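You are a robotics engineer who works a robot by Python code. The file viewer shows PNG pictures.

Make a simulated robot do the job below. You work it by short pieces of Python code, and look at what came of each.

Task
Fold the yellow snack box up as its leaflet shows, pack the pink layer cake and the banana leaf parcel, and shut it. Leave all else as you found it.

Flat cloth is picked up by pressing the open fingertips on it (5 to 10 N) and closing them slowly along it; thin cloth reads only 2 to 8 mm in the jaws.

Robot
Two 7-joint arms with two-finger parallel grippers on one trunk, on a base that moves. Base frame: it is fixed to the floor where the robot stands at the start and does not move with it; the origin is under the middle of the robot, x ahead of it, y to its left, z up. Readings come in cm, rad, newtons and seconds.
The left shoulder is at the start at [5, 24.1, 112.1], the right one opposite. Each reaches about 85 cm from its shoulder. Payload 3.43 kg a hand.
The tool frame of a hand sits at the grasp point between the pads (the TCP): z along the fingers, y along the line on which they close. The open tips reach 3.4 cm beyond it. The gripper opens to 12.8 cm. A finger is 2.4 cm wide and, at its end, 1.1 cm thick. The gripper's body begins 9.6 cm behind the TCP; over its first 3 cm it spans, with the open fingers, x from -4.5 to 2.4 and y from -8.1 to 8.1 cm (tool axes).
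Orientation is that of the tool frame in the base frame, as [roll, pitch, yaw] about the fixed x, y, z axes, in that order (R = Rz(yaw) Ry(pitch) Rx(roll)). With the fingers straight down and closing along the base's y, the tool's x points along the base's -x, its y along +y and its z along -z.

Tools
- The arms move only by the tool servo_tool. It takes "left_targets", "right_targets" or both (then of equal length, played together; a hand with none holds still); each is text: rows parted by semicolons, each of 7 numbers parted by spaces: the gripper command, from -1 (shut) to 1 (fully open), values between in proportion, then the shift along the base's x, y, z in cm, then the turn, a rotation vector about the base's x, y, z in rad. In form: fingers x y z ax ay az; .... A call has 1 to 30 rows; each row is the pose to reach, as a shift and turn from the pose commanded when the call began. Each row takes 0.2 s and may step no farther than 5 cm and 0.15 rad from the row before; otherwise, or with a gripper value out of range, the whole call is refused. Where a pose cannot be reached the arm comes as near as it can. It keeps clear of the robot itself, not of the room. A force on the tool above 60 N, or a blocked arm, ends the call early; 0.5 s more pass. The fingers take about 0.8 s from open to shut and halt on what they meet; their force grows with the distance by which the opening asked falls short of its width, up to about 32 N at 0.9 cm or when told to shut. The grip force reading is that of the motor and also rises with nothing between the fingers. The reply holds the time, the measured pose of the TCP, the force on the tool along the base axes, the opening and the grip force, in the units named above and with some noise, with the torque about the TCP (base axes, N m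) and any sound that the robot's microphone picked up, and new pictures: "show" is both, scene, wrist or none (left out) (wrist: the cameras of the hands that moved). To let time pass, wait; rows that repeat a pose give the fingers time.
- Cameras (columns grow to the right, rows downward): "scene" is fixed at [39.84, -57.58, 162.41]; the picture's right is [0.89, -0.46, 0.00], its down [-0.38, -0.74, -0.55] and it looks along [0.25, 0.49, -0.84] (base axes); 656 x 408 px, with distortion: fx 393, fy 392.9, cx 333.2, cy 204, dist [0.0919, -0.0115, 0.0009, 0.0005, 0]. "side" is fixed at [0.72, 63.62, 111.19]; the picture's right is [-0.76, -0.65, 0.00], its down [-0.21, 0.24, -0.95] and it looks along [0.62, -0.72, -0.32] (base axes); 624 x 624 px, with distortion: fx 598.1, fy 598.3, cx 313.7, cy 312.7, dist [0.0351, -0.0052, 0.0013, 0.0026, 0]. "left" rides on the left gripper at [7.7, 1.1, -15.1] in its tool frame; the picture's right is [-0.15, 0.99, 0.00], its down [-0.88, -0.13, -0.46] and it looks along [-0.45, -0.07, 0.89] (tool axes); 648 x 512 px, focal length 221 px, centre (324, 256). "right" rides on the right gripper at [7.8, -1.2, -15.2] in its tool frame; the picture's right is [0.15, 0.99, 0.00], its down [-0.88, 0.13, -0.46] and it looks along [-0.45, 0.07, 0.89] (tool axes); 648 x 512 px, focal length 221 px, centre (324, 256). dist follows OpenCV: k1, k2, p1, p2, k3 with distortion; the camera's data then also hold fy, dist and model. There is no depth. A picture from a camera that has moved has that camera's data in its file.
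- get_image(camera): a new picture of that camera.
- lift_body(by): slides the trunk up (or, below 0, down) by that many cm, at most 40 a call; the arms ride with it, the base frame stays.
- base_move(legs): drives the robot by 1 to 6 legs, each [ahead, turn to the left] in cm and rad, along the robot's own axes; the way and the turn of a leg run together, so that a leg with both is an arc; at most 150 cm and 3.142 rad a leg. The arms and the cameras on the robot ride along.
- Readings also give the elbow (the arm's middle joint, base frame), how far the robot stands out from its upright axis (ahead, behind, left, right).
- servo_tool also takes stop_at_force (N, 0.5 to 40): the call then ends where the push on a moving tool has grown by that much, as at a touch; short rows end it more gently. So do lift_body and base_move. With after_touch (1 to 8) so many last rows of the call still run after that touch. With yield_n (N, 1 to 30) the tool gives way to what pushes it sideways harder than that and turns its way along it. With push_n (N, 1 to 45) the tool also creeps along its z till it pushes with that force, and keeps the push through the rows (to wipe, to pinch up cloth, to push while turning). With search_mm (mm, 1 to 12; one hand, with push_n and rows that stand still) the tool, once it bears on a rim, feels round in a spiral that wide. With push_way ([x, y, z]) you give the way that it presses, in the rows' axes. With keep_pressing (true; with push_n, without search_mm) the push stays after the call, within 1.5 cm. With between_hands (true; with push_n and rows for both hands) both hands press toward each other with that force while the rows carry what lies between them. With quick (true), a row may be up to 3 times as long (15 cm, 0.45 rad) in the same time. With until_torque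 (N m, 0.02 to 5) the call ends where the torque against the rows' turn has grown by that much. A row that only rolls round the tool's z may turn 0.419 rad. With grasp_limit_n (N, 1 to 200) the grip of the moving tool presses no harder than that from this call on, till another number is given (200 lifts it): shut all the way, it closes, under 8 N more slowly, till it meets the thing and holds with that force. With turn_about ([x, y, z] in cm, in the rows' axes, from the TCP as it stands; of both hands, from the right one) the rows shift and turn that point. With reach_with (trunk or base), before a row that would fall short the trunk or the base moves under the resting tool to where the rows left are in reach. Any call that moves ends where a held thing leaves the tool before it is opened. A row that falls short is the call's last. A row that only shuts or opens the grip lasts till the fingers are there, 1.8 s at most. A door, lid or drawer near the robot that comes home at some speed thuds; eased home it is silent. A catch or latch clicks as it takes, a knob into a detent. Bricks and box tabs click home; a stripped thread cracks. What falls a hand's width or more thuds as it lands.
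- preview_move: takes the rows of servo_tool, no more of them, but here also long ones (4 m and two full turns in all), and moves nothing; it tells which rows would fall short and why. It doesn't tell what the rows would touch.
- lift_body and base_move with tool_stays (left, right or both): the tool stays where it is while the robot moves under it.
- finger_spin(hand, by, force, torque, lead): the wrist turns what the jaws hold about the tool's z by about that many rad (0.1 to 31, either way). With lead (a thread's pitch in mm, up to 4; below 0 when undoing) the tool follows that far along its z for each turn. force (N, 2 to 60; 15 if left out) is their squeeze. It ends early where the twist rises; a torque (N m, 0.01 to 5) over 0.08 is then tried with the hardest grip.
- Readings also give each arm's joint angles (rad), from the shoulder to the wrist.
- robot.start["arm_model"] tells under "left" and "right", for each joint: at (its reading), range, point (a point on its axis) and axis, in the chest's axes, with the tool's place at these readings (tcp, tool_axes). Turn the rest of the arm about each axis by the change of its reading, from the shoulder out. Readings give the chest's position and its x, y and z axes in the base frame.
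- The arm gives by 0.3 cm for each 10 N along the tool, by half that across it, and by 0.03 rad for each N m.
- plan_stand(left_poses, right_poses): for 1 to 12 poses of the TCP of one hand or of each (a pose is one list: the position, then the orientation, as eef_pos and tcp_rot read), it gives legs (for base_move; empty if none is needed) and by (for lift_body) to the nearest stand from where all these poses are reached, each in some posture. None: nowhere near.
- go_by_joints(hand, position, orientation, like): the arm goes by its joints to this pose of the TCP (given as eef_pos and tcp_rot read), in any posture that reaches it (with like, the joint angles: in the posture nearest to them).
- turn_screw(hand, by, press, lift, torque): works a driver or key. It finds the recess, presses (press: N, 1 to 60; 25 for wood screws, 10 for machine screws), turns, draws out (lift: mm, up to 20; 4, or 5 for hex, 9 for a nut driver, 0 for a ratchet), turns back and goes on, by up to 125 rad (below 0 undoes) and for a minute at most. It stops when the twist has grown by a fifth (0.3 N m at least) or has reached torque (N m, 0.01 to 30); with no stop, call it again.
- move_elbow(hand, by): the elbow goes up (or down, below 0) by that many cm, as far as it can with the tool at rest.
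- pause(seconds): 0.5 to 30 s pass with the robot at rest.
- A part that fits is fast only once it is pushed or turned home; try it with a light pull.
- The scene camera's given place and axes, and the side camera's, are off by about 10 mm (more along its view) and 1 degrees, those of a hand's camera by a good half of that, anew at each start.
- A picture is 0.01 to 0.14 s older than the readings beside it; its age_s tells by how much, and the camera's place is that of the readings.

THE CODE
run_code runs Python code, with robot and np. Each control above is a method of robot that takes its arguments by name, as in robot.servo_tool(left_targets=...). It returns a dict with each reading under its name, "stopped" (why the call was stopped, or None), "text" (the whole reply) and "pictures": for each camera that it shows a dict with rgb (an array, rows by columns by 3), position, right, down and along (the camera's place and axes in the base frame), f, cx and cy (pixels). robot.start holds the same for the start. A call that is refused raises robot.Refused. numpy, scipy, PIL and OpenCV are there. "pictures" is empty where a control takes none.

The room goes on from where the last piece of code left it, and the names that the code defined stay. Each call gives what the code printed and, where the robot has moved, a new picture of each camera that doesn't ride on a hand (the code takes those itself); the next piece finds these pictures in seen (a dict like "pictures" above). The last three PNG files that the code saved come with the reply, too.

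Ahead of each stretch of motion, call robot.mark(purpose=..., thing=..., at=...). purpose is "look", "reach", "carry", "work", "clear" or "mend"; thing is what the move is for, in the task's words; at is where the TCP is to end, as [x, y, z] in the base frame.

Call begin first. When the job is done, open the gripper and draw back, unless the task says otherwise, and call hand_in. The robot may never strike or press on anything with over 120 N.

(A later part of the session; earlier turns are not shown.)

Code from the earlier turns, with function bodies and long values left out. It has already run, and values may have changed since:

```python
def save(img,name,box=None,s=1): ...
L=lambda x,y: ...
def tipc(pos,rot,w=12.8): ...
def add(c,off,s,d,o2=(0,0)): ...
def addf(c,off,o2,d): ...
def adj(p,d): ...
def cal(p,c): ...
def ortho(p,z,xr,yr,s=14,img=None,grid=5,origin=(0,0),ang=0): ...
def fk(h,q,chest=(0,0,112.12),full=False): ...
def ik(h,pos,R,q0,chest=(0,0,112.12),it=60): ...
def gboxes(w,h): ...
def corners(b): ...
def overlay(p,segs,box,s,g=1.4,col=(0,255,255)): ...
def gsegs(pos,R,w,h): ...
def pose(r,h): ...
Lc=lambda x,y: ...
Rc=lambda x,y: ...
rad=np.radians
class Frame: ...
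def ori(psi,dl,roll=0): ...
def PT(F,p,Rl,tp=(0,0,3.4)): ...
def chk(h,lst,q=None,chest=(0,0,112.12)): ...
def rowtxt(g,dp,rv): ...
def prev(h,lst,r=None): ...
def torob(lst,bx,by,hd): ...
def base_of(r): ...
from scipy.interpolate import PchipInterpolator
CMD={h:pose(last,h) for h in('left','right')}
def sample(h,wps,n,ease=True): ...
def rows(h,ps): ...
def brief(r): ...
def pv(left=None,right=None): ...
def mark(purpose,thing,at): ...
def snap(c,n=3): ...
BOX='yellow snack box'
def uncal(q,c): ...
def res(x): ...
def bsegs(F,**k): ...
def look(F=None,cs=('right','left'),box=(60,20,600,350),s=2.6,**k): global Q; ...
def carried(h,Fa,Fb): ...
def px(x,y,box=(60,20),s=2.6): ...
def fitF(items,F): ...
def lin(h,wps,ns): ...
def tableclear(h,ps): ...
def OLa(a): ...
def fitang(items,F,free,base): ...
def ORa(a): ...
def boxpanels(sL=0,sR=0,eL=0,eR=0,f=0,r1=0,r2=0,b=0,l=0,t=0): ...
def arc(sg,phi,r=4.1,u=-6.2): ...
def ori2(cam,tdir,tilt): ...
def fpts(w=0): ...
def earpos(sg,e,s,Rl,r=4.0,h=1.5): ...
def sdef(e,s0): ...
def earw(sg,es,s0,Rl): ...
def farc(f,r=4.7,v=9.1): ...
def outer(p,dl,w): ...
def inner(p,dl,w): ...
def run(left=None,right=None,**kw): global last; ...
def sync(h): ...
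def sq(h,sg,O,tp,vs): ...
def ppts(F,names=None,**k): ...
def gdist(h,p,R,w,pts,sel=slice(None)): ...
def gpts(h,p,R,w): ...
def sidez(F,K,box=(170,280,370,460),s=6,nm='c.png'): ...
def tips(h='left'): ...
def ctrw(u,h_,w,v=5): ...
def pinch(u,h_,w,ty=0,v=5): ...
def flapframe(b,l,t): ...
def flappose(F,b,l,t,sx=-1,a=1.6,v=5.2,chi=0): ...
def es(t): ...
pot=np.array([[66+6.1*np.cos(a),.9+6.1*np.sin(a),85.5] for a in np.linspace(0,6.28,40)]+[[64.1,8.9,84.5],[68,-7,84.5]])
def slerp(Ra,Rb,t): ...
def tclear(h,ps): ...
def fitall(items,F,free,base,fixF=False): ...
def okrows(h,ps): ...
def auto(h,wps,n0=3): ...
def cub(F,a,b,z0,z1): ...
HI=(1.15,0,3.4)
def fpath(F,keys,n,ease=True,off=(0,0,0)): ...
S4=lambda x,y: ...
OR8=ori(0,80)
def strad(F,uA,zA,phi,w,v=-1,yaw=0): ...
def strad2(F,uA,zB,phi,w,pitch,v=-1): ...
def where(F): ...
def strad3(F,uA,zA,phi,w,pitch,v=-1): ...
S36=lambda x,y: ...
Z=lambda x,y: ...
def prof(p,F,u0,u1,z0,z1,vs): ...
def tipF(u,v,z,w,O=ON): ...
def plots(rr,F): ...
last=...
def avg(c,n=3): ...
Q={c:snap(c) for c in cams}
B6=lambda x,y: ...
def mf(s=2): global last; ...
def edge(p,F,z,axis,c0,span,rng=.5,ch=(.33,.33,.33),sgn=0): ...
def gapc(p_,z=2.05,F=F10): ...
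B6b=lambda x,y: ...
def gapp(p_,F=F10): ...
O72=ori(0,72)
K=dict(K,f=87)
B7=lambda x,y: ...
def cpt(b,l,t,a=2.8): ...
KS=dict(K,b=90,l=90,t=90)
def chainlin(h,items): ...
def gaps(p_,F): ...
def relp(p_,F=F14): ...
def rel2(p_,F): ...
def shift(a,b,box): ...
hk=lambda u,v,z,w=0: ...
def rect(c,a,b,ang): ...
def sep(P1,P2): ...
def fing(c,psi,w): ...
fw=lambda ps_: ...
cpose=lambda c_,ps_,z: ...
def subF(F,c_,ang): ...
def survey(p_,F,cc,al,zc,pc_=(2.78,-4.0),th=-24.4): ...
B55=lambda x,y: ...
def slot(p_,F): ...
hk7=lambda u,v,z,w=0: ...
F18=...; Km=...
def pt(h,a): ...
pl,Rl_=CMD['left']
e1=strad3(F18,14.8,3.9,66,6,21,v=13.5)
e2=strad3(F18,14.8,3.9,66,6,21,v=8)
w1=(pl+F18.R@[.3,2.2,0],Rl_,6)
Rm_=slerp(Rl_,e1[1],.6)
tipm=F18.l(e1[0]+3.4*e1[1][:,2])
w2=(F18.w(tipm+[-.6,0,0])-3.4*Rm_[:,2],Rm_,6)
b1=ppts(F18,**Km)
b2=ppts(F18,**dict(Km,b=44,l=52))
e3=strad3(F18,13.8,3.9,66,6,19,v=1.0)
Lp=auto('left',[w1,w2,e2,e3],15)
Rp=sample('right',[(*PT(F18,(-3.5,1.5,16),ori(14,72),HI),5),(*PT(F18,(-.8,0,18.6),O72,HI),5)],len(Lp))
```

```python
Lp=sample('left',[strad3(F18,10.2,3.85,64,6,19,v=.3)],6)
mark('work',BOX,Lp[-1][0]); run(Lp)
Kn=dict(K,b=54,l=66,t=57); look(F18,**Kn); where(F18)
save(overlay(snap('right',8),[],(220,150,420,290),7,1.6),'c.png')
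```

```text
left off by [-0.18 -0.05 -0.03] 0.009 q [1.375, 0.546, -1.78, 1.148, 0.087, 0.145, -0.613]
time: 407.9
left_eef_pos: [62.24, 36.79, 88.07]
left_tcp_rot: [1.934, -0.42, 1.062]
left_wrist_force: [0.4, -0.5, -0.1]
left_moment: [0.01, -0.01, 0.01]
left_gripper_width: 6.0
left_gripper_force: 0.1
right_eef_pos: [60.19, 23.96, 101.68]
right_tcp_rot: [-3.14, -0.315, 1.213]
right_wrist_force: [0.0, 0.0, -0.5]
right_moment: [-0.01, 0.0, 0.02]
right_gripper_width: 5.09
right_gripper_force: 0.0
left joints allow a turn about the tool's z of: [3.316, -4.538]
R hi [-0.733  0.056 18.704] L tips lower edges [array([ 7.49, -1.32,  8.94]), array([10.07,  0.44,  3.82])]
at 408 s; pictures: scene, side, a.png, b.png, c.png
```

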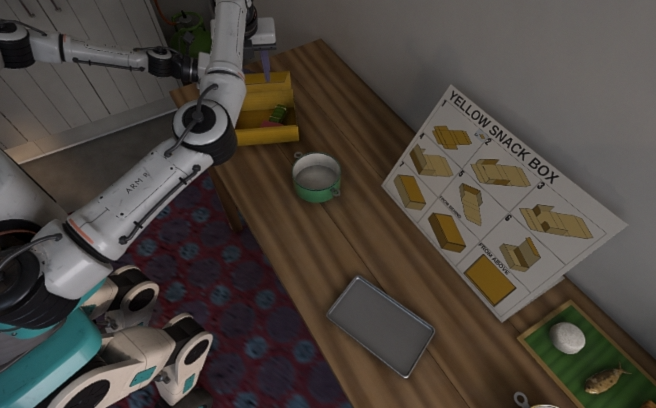

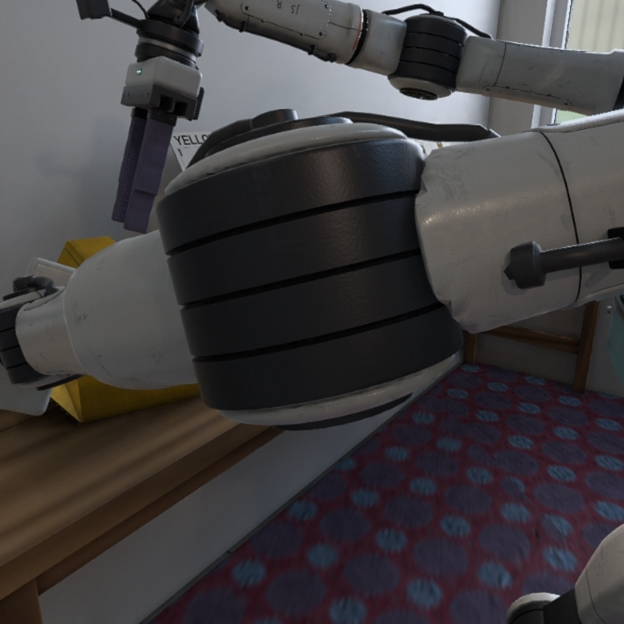

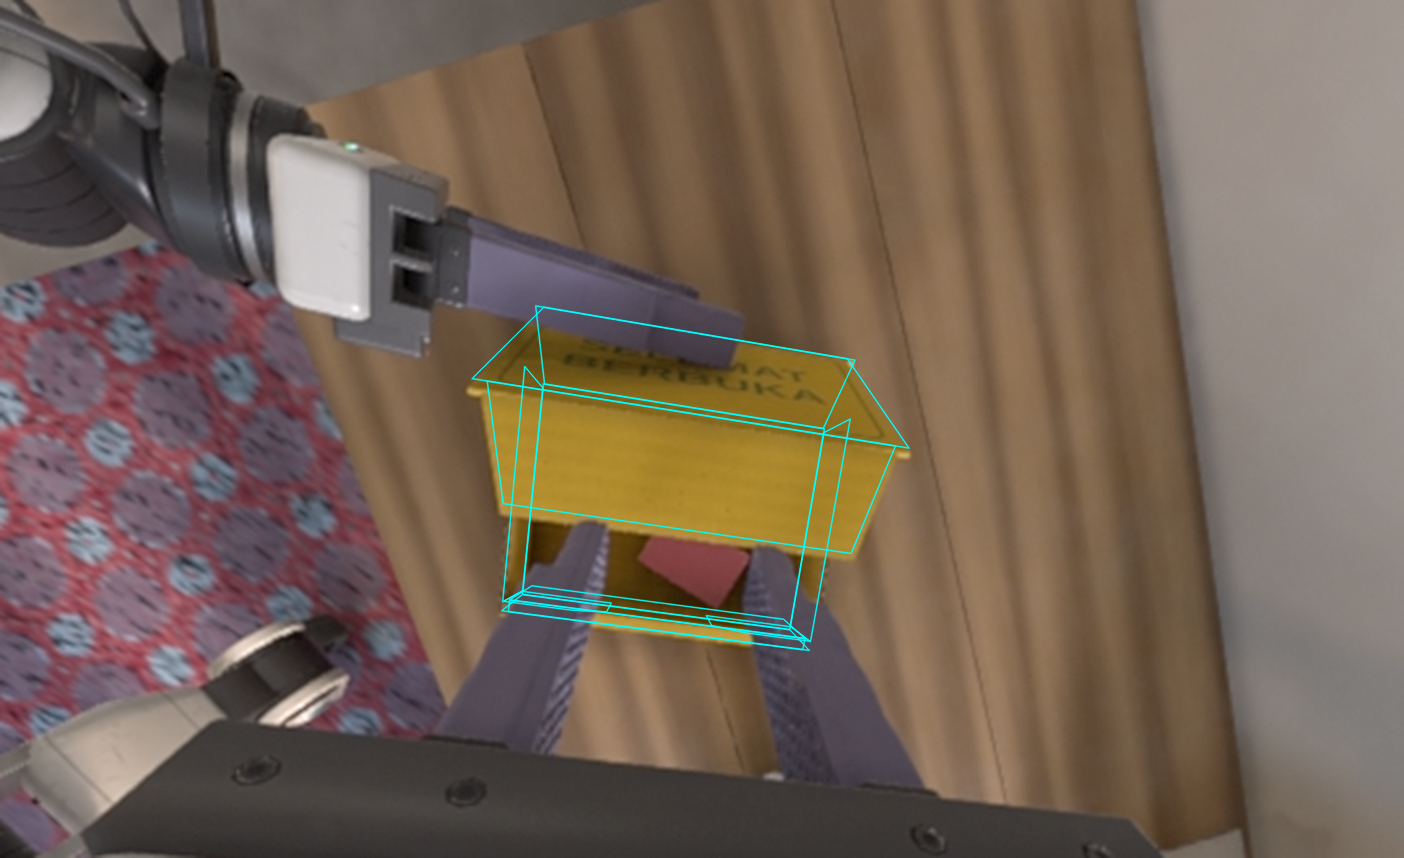

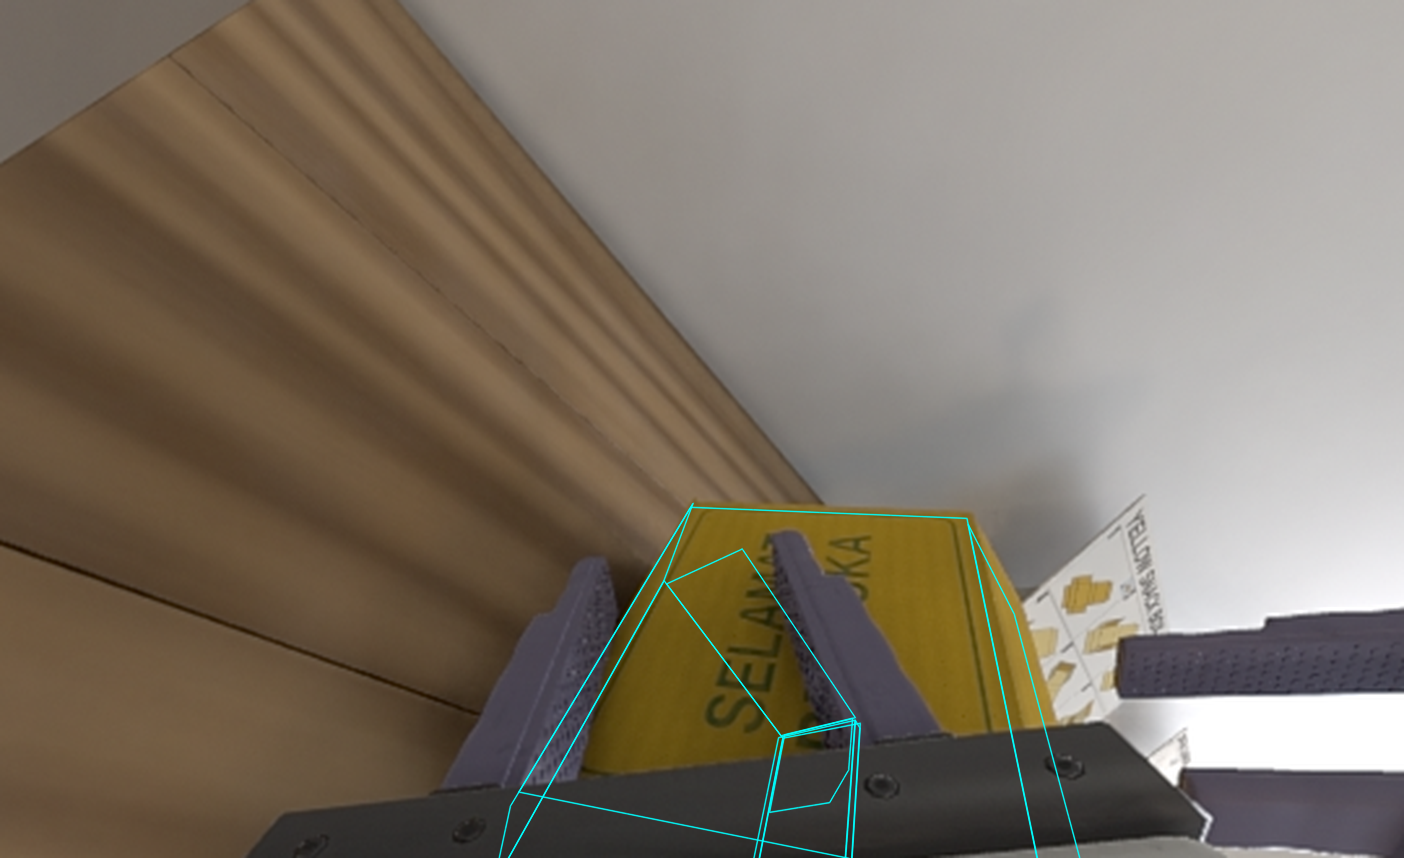

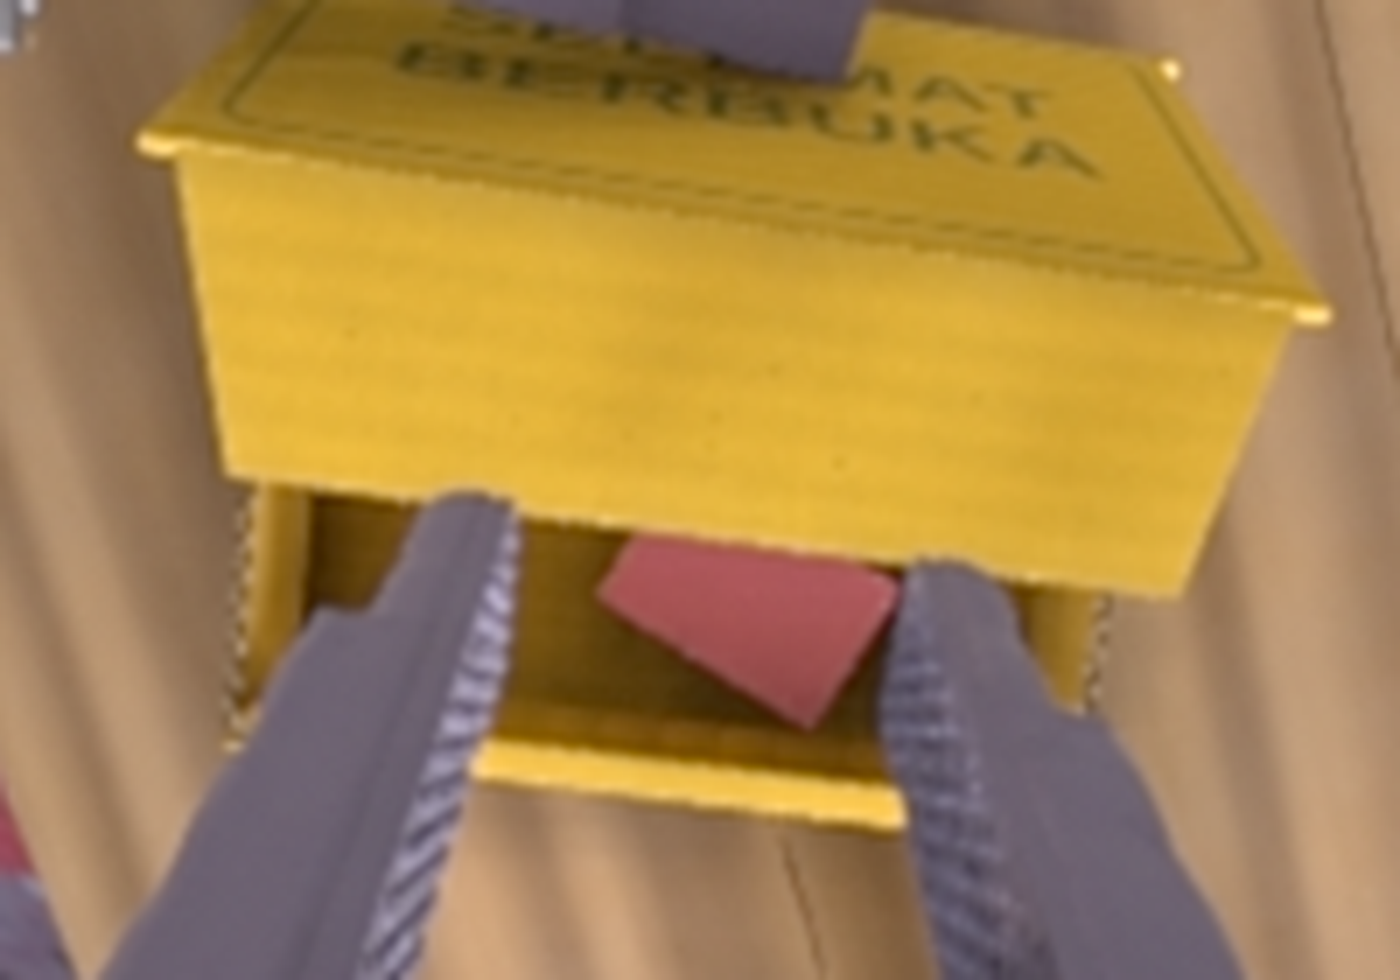

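```python
F19=Frame(*F18.w([-.1,.05,0])[:2],F18.th+rad(.2))
keys=np.array([(54,67.5,57,72,10.3,3.85,64,6,19,.3),(57.5,78,59,74,9.6,3.7,56,6.3,17,0),(60,89.5,65,77,9.4,3.65,41,7.5,13,-.5),(61,100.5,72,80,9.3,3.65,27,9.2,10,-1)],float)
I_=PchipInterpolator([0,1/3,2/3,1],keys)
Rp=[(*PT(F19,cpt(*keys[0,:3])+[du,0,dz],O72,HI),5) for du,dz in((-.7,2.6),(-.1,1.6),(0,.5))]; Lp=[(*CMD['left'],6)]*3
n=13; dd=[]
for i in range(1,n+1):
    t_=i/n; t_=np.sin(t_*np.pi/2)*.5+.5*t_; k=I_(t_)
    Rp.append((*PT(F19,cpt(*k[:3])+[0,0,.3*max(0,1-4*t_)],ori(0,k[3]),HI),5)); Lp.append(strad3(F19,*k[4:9],v=k[9]))
    bp=ppts(F19,['lid','back','flap'],**dict(K,b=k[0],l=k[1],t=k[2])); dd.append((gdist('left',*Lp[-1],bp)[4],gdist('right',*Rp[-1],gpts('left',*Lp[-1])).min()))
print(np.min(dd,0),tclear('left',Lp),okrows('left',Lp),okrows('right',Rp))
if okrows('left',Lp) and tclear('left',Lp)>.8 and pv(Lp,Rp):
    mark('work',BOX,Rp[-1][0]); run(Lp,Rp,stop_at_force=9)
    Kt=dict(K,b=62,l=104,t=71); look(F19,**Kt); where(F19)
```

```text
[1.5 4.3] 1.46 True True
preview: every row is in reach
left off by [-0.12 -0.08  0.06] 0.012 q [1.023, 0.531, -1.316, 1.243, -0.335, 0.086, -1.201]
right off by [ 0.11 -0.07 -0.  ] 0.008 q [1.552, 0.154, -1.484, 0.887, -1.623, 1.445, -0.063]
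time: 414.3
left_eef_pos: [61.34, 32.5, 87.51]
left_tcp_rot: [1.933, -1.059, 0.895]
left_wrist_force: [-0.5, -0.2, -0.6]
left_moment: [0.02, -0.03, 0.03]
left_gripper_width: 9.27
left_gripper_force: 0.0
right_eef_pos: [59.16, 20.78, 89.81]
right_tcp_rot: [-3.136, -0.18, 1.215]
right_wrist_force: [-0.8, -1.0, 0.5]
right_moment: [0.01, -0.01, -0.01]
right_gripper_width: 5.09
right_gripper_force: 0.3
left joints allow a turn about the tool's z of: [2.618, -5.585]
right joints allow a turn about the tool's z of: [2.967, -2.793]
R hi [-4.379 -0.107  6.571] L tips lower edges [array([ 0.96, -1.63,  7.9 ]), array([ 9.17, -0.91,  3.65])]
at 414 s; pictures: scene, side, a.png, b.png
```

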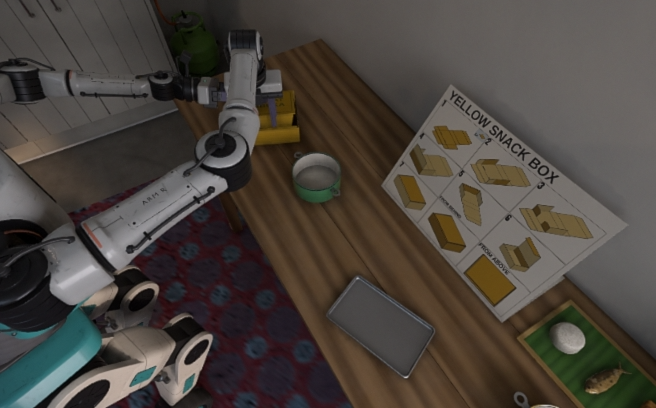

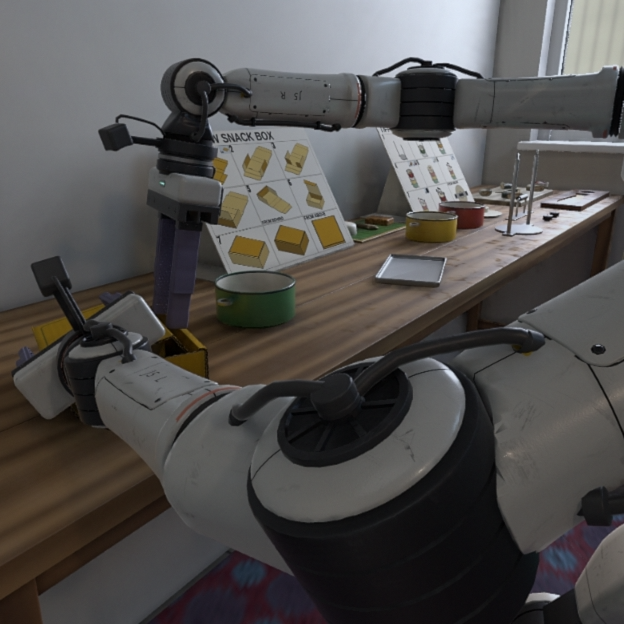

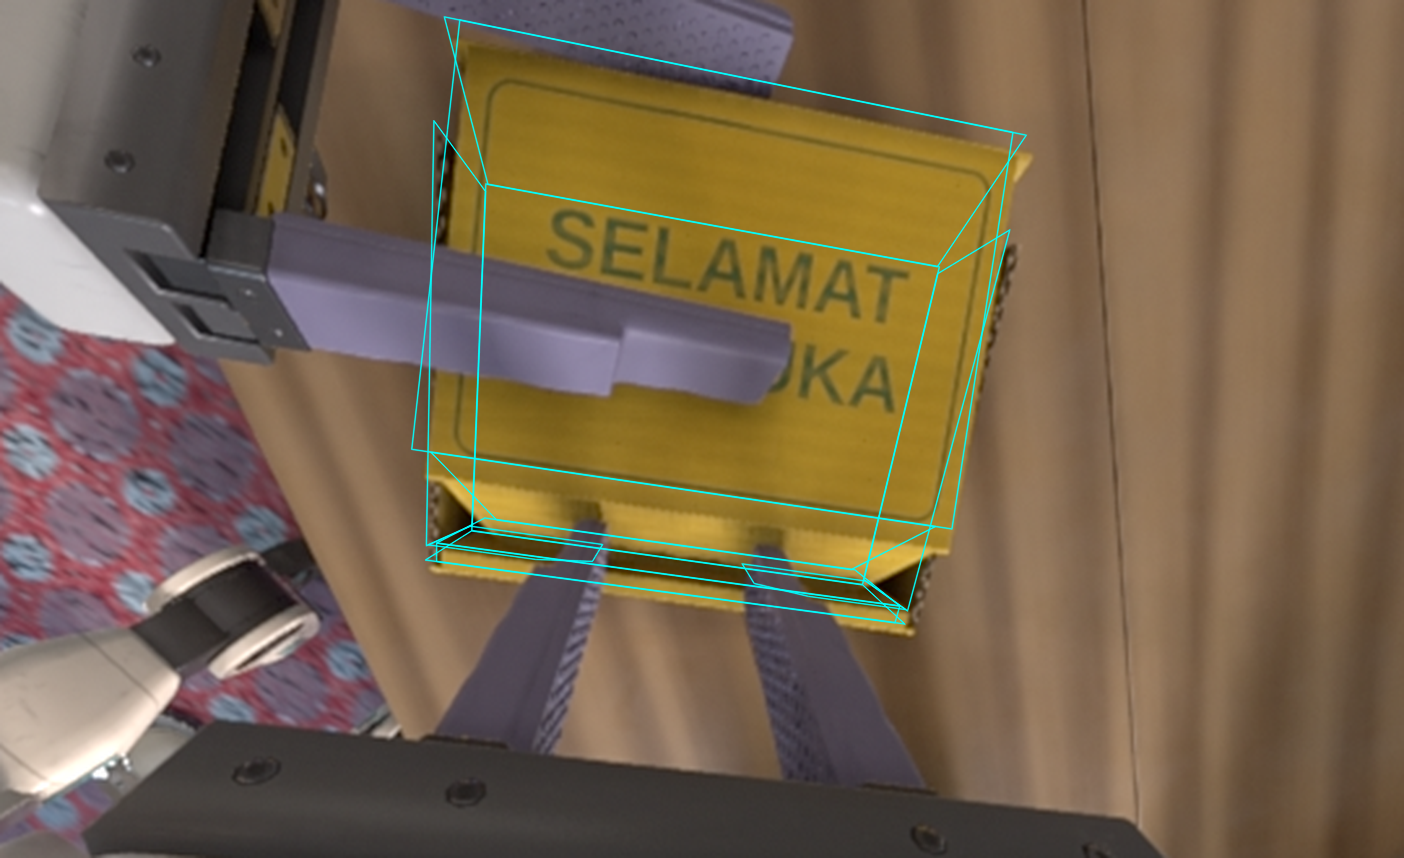

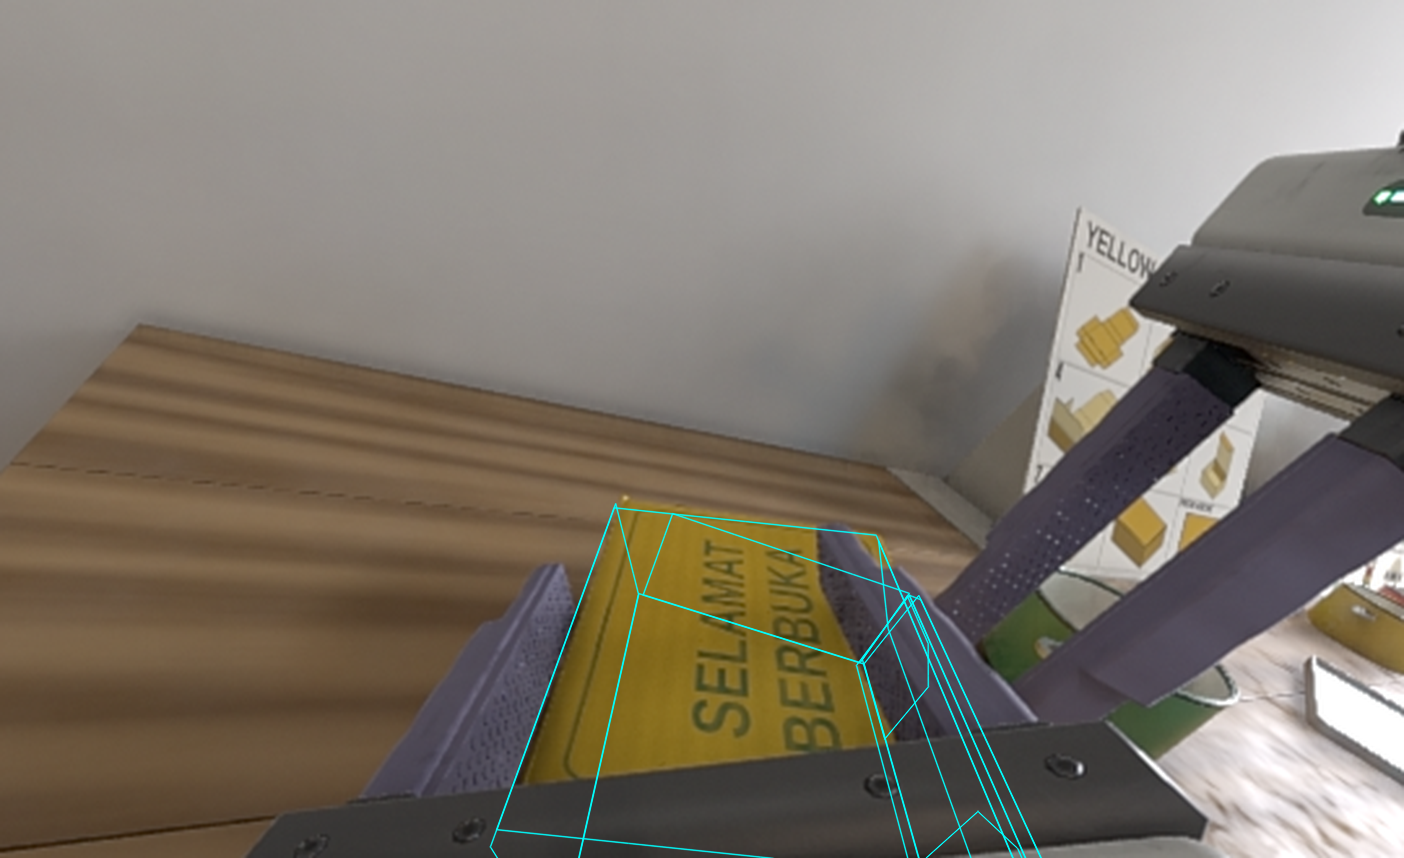

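```python
F20,Kt=fitall([('right',(430,571),'front',2),('right',(914,635),'front',3),('right',(427,475),'lid',2),('right',(950,553),'lid',3),('right',(493,526),'flap',2),('right',(858,580),'flap',3),('right',(453,39),'back',2),('right',(1033,156),'back',3),('right',(1015,245),'sR',2),('right',(441,133),'sL',2),('left',(626,496),'back',3)],F19,['b','l','t'],Kt)
where(F20); print(boxpanels(**Kt)['flap'][[0,2]],boxpanels(**Kt)['lid'][0])
pl,Rl_=pose(last,'left'); print('elbow',last['left_elbow'],'wrist',pl-28*Rl_[:,2])
```

```text
[61.313 26.169 80.1  ] 69.6 {'b': np.float64(65.4), 'l': np.float64(101.8), 't': np.float64(73.9)} res [ 1.  -0.9 -2.  -0.8 -2.  -1.2  0.9 -1.2  4.6  1.3 -1.8 -0.5 -0.2  0.4 -0.5  0.7  0.  -0.6  1.   0.4  1.4  2.6]
R hi [-4.062  0.16   6.571] L tips lower edges [array([ 1.28, -1.35,  7.9 ]), array([ 9.49, -0.61,  3.65])]
[[-3.335 -8.1    7.732]
 [-5.513  7.03   3.794]] [ 9.048 -8.67   4.91 ]
elbow [10.94, 46.76, 98.2] wrist [35.501 42.129 92.369]
at 414 s; pictures: none, as the robot has not moved
```

```python
Lp=sample('left',[strad2(F20,9.05,7.45,19,10.6,9)],4)
pr,Rr=CMD['right']
Rp=[(pr,Rr,5)]*4+sample('right',[(*PT(F20,(-5.2,0,6.7),OR8,HI),5.3),(*PT(F20,(-7.2,-.3,6.6),OR8,HI),6),(*PT(F20,(-8.0,-.5,5.5),OR8,HI),7),(*PT(F20,(-7.7,-.5,2.9),OR8,HI),7),(*PT(F20,(-7.1,-.5,2.4),OR8,HI),7)],10)
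Lp+=[Lp[-1]]*10
print(tclear('left',Lp),min(gdist('right',*b,pot).min() for b in Rp))
if pv(Lp,Rp):
    mark('work',BOX,Rp[-1][0]); run(Lp,Rp); where(F20)
    save(overlay(snap('right',4),bsegs(F20,**Kt),(60,0,600,350),2.6,1.15),'c.png')
    if not last['stopped'] and np.linalg.norm(last['left_wrist_force'])<5:
        Lp=sample('left',[strad2(F20,7.0,7.15,14.5,10.8,8)],7)
        mark('work',BOX,Lp[-1][0]); run(Lp,stop_at_force=9); where(F20)
    Ku=dict(K,b=86,l=85,t=90); look(F20,**Ku)
```

```text
1.67 5.8
preview: every row is in reach
left off by [-0.18  0.04 -0.06] 0.009 q [0.979, 0.539, -1.279, 1.306, -0.421, 0.047, -1.293]
right off by [ 0.01 -0.1  -0.14] 0.006 q [1.482, 0.272, -1.511, 1.056, -1.658, 1.388, -0.019]
time: 417.5
left_eef_pos: [60.47, 31.18, 87.44]
left_tcp_rot: [2.015, -1.197, 0.797]
left_wrist_force: [0.2, 0.3, 0.7]
left_moment: [-0.08, -0.03, -0.03]
left_gripper_width: 10.69
left_gripper_force: 0.1
right_eef_pos: [58.72, 17.63, 85.51]
right_tcp_rot: [-3.14, -0.173, 1.22]
right_wrist_force: [-0.6, -0.8, 0.5]
right_moment: [-0.05, 0.0, 0.03]
right_gripper_width: 6.99
right_gripper_force: 0.0
left joints allow a turn about the tool's z of: [2.443, -5.934]
right joints allow a turn about the tool's z of: [2.967, -2.967]
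R hi [-7.189 -0.531  2.259] L tips lower edges [array([-1.04, -0.92,  7.45]), array([ 9.04, -0.37,  3.93])]
left off by [-0.05  0.19 -0.04] 0.014 q [0.927, 0.531, -1.246, 1.37, -0.482, -0.01, -1.349]
time: 419.2
left_eef_pos: [59.77, 29.13, 87.49]
left_tcp_rot: [2.052, -1.273, 0.756]
left_wrist_force: [2.6, 3.2, 0.9]
left_moment: [0.02, -0.07, 0.03]
left_gripper_width: 10.7
left_gripper_force: 1.7
right_eef_pos: [58.74, 17.56, 85.55]
right_tcp_rot: [-3.14, -0.168, 1.222]
right_wrist_force: [-1.3, -2.2, 0.1]
right_moment: [-0.1, 0.04, 0.1]
right_gripper_width: 6.99
right_gripper_force: 0.2
left joints allow a turn about the tool's z of: [3.142, -6.283]
R hi [-7.264 -0.571  2.29 ] L tips lower edges [array([-3.23, -0.95,  7.17]), array([ 7.1 , -0.52,  4.39])]
at 419 s; pictures: scene, side, c.png, a.png, b.png
```

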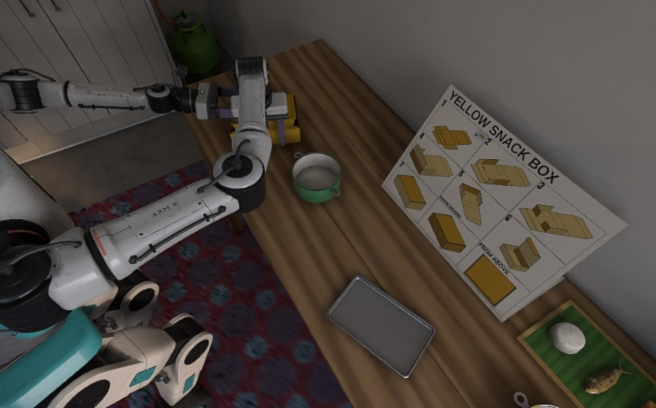

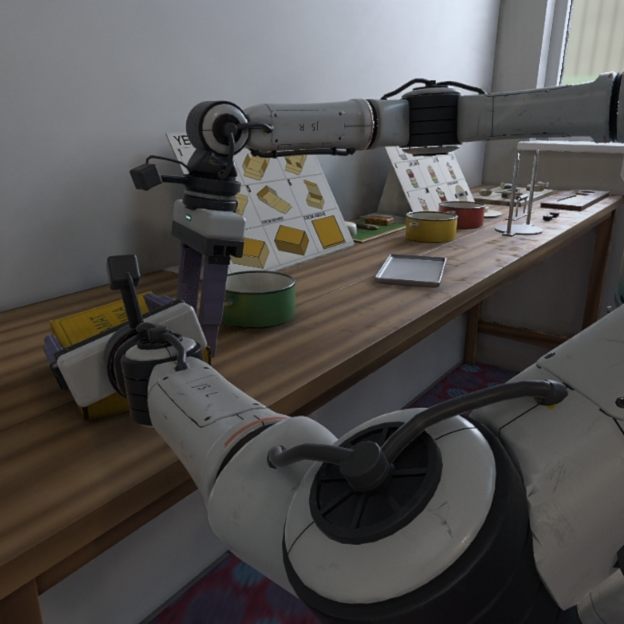

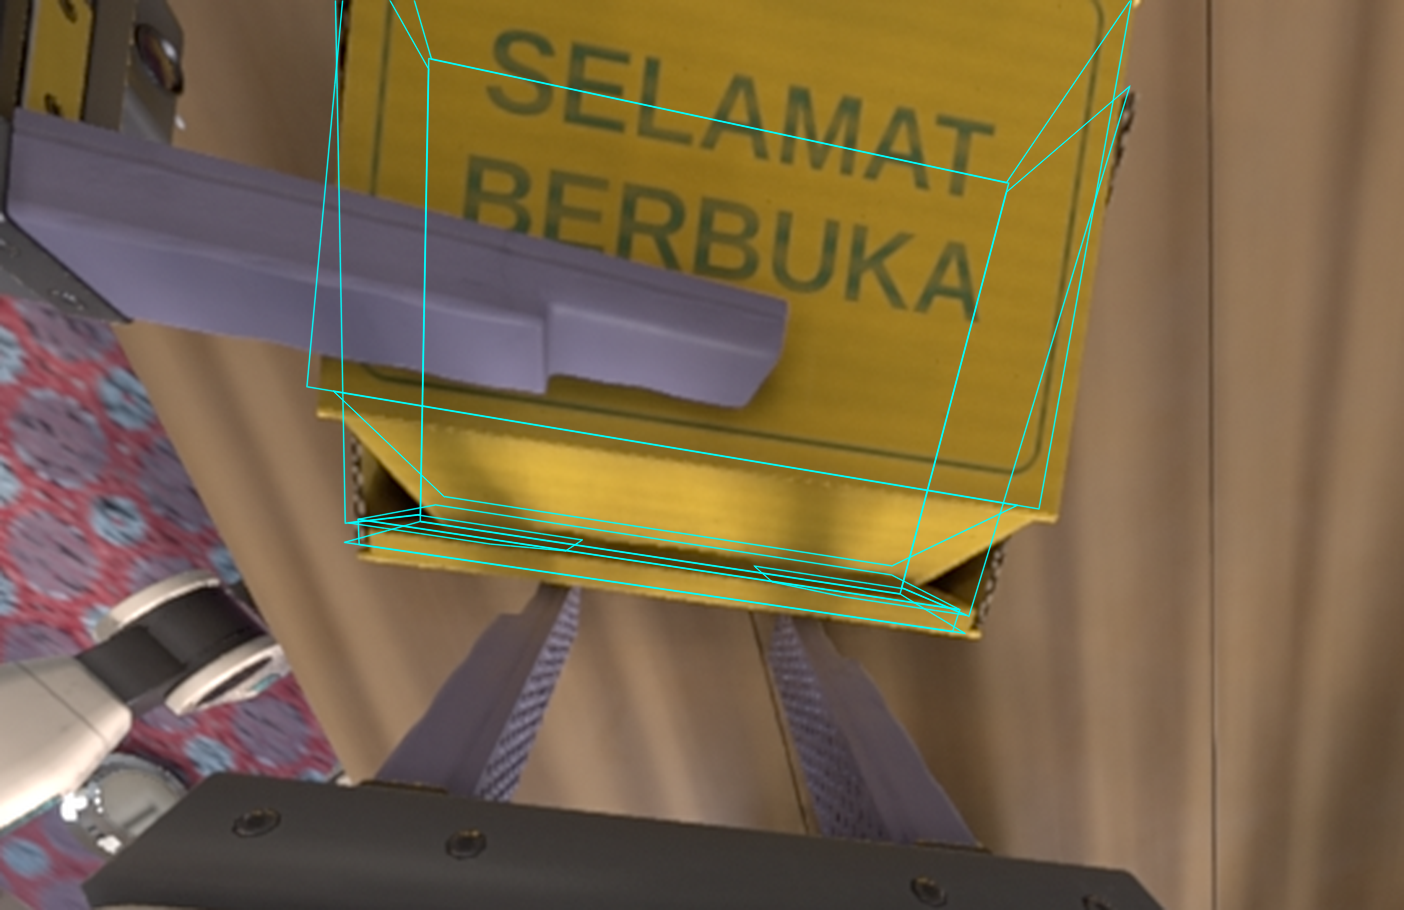

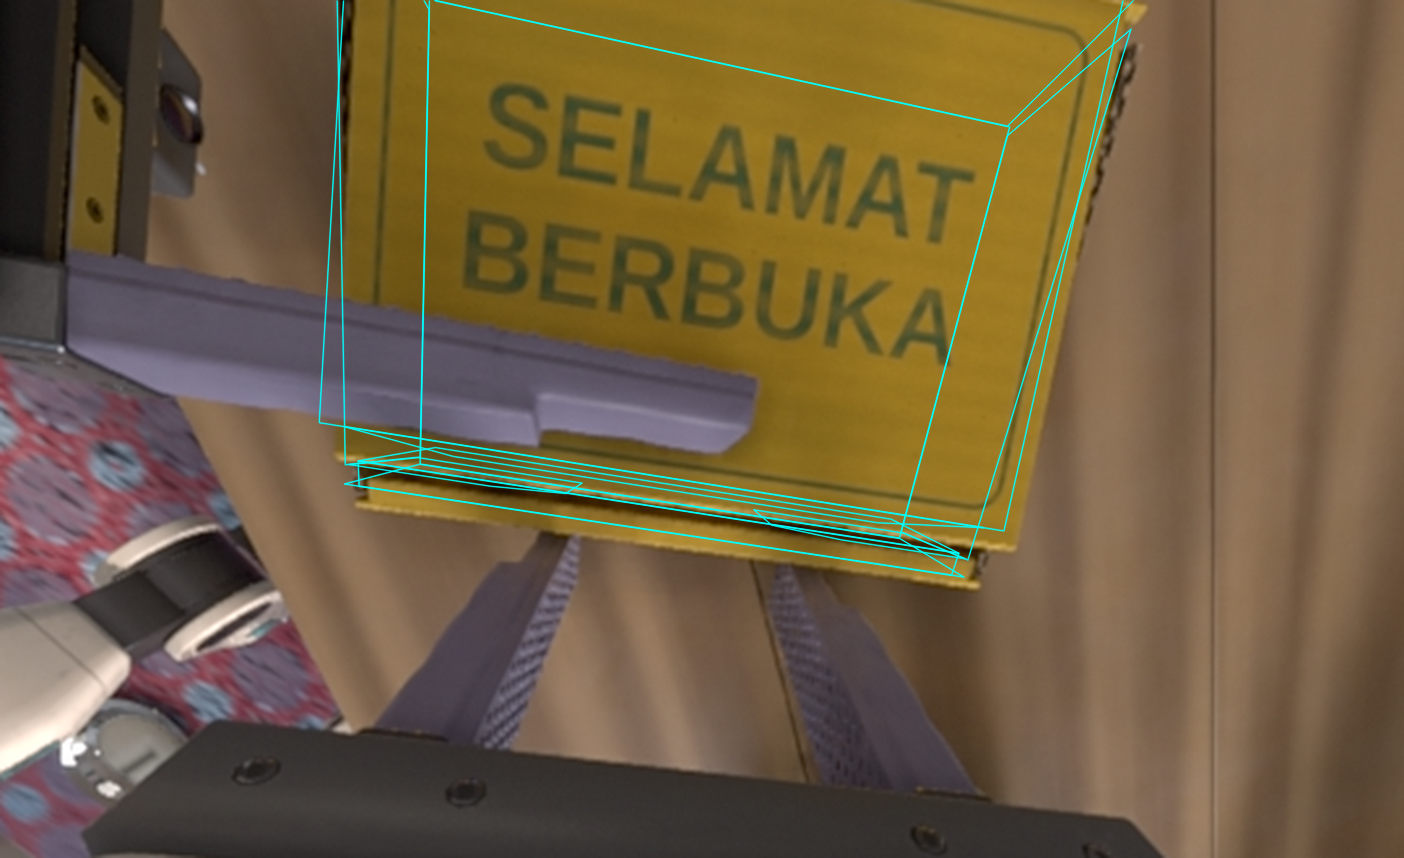

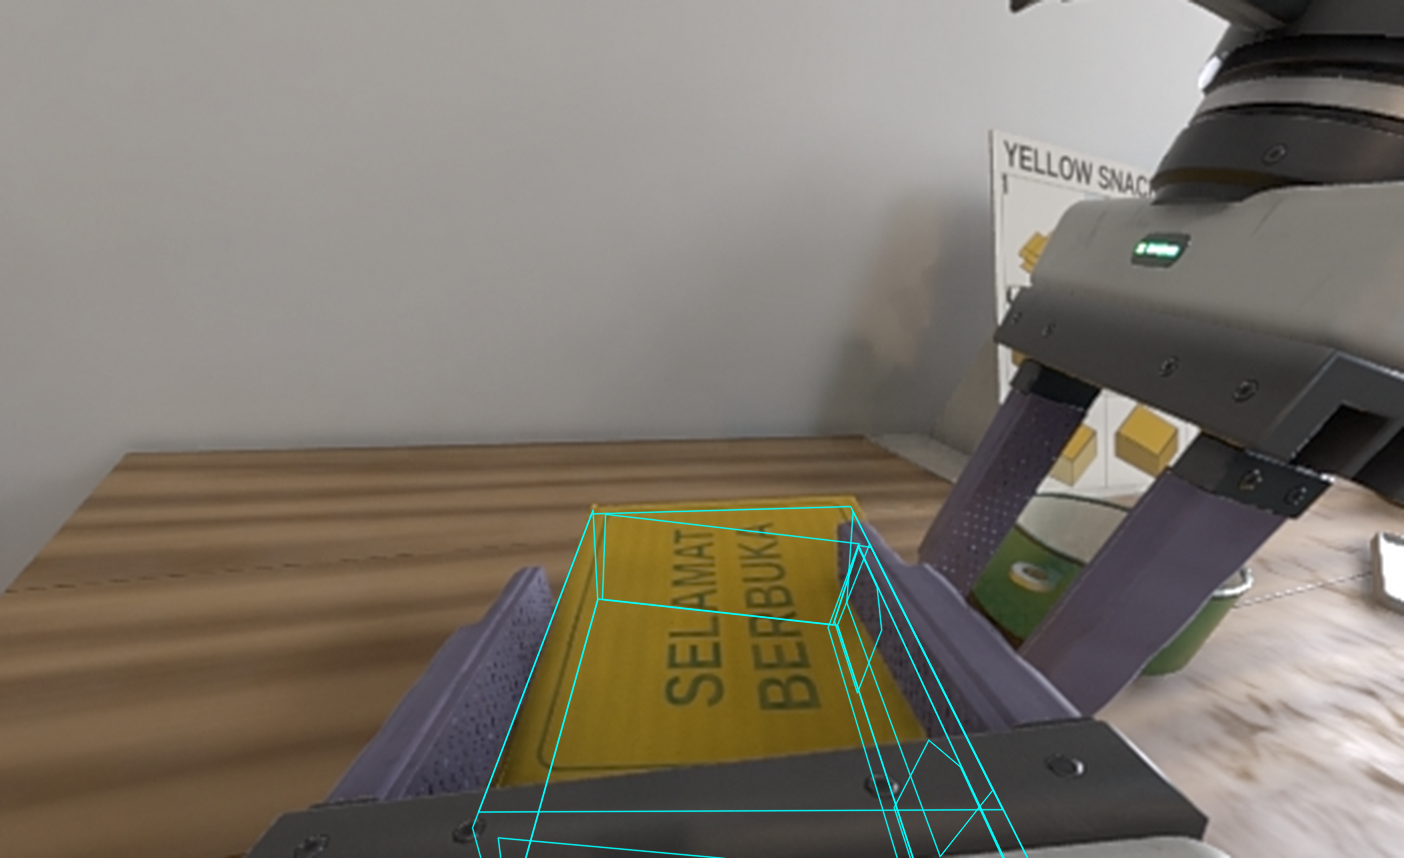

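```python
Lp=chainlin('left',[(strad2(F20,7.0,6.35,10.15,10.8,8),5),(strad2(F20,6.8,5.5,5.6,10.8,8),5)])
mark('work',BOX,Lp[-1][0]); run(Lp,stop_at_force=4); where(F20); mf(1.5)
look(F20,**KS); save(overlay(Q['right'],[],(150,100,500,280),4,1.5),'c.png')
```

```text
left off by [-0.2   0.1   0.12] 0.011 q [0.908, 0.522, -1.241, 1.374, -0.578, -0.021, -1.433]
time: 421.7
left_eef_pos: [59.43, 28.54, 86.85]
left_tcp_rot: [2.484, -1.395, 0.311]
left_wrist_force: [0.4, 4.1, 1.5]
left_moment: [0.01, -0.03, 0.06]
left_gripper_width: 10.7
left_gripper_force: 1.7
right_eef_pos: [58.74, 17.57, 85.55]
right_tcp_rot: [-3.14, -0.168, 1.22]
right_wrist_force: [-2.2, -2.8, -0.1]
right_moment: [-0.13, 0.02, 0.04]
right_gripper_width: 6.99
right_gripper_force: 0.1
left joints allow a turn about the tool's z of: [2.967, -6.283]
R hi [-7.255 -0.571  2.29 ] L tips lower edges [array([-3.88, -0.7 ,  5.67]), array([ 6.76, -0.52,  4.53])]
mean L [1.29, 3.09, 0.6] R [-1.12, -3.19, -0.04] | box axes L [ 2.8  -1.83  0.6 ] R [-2.93  1.68 -0.04]
at 423 s; pictures: scene, side, a.png, b.png, c.png
```

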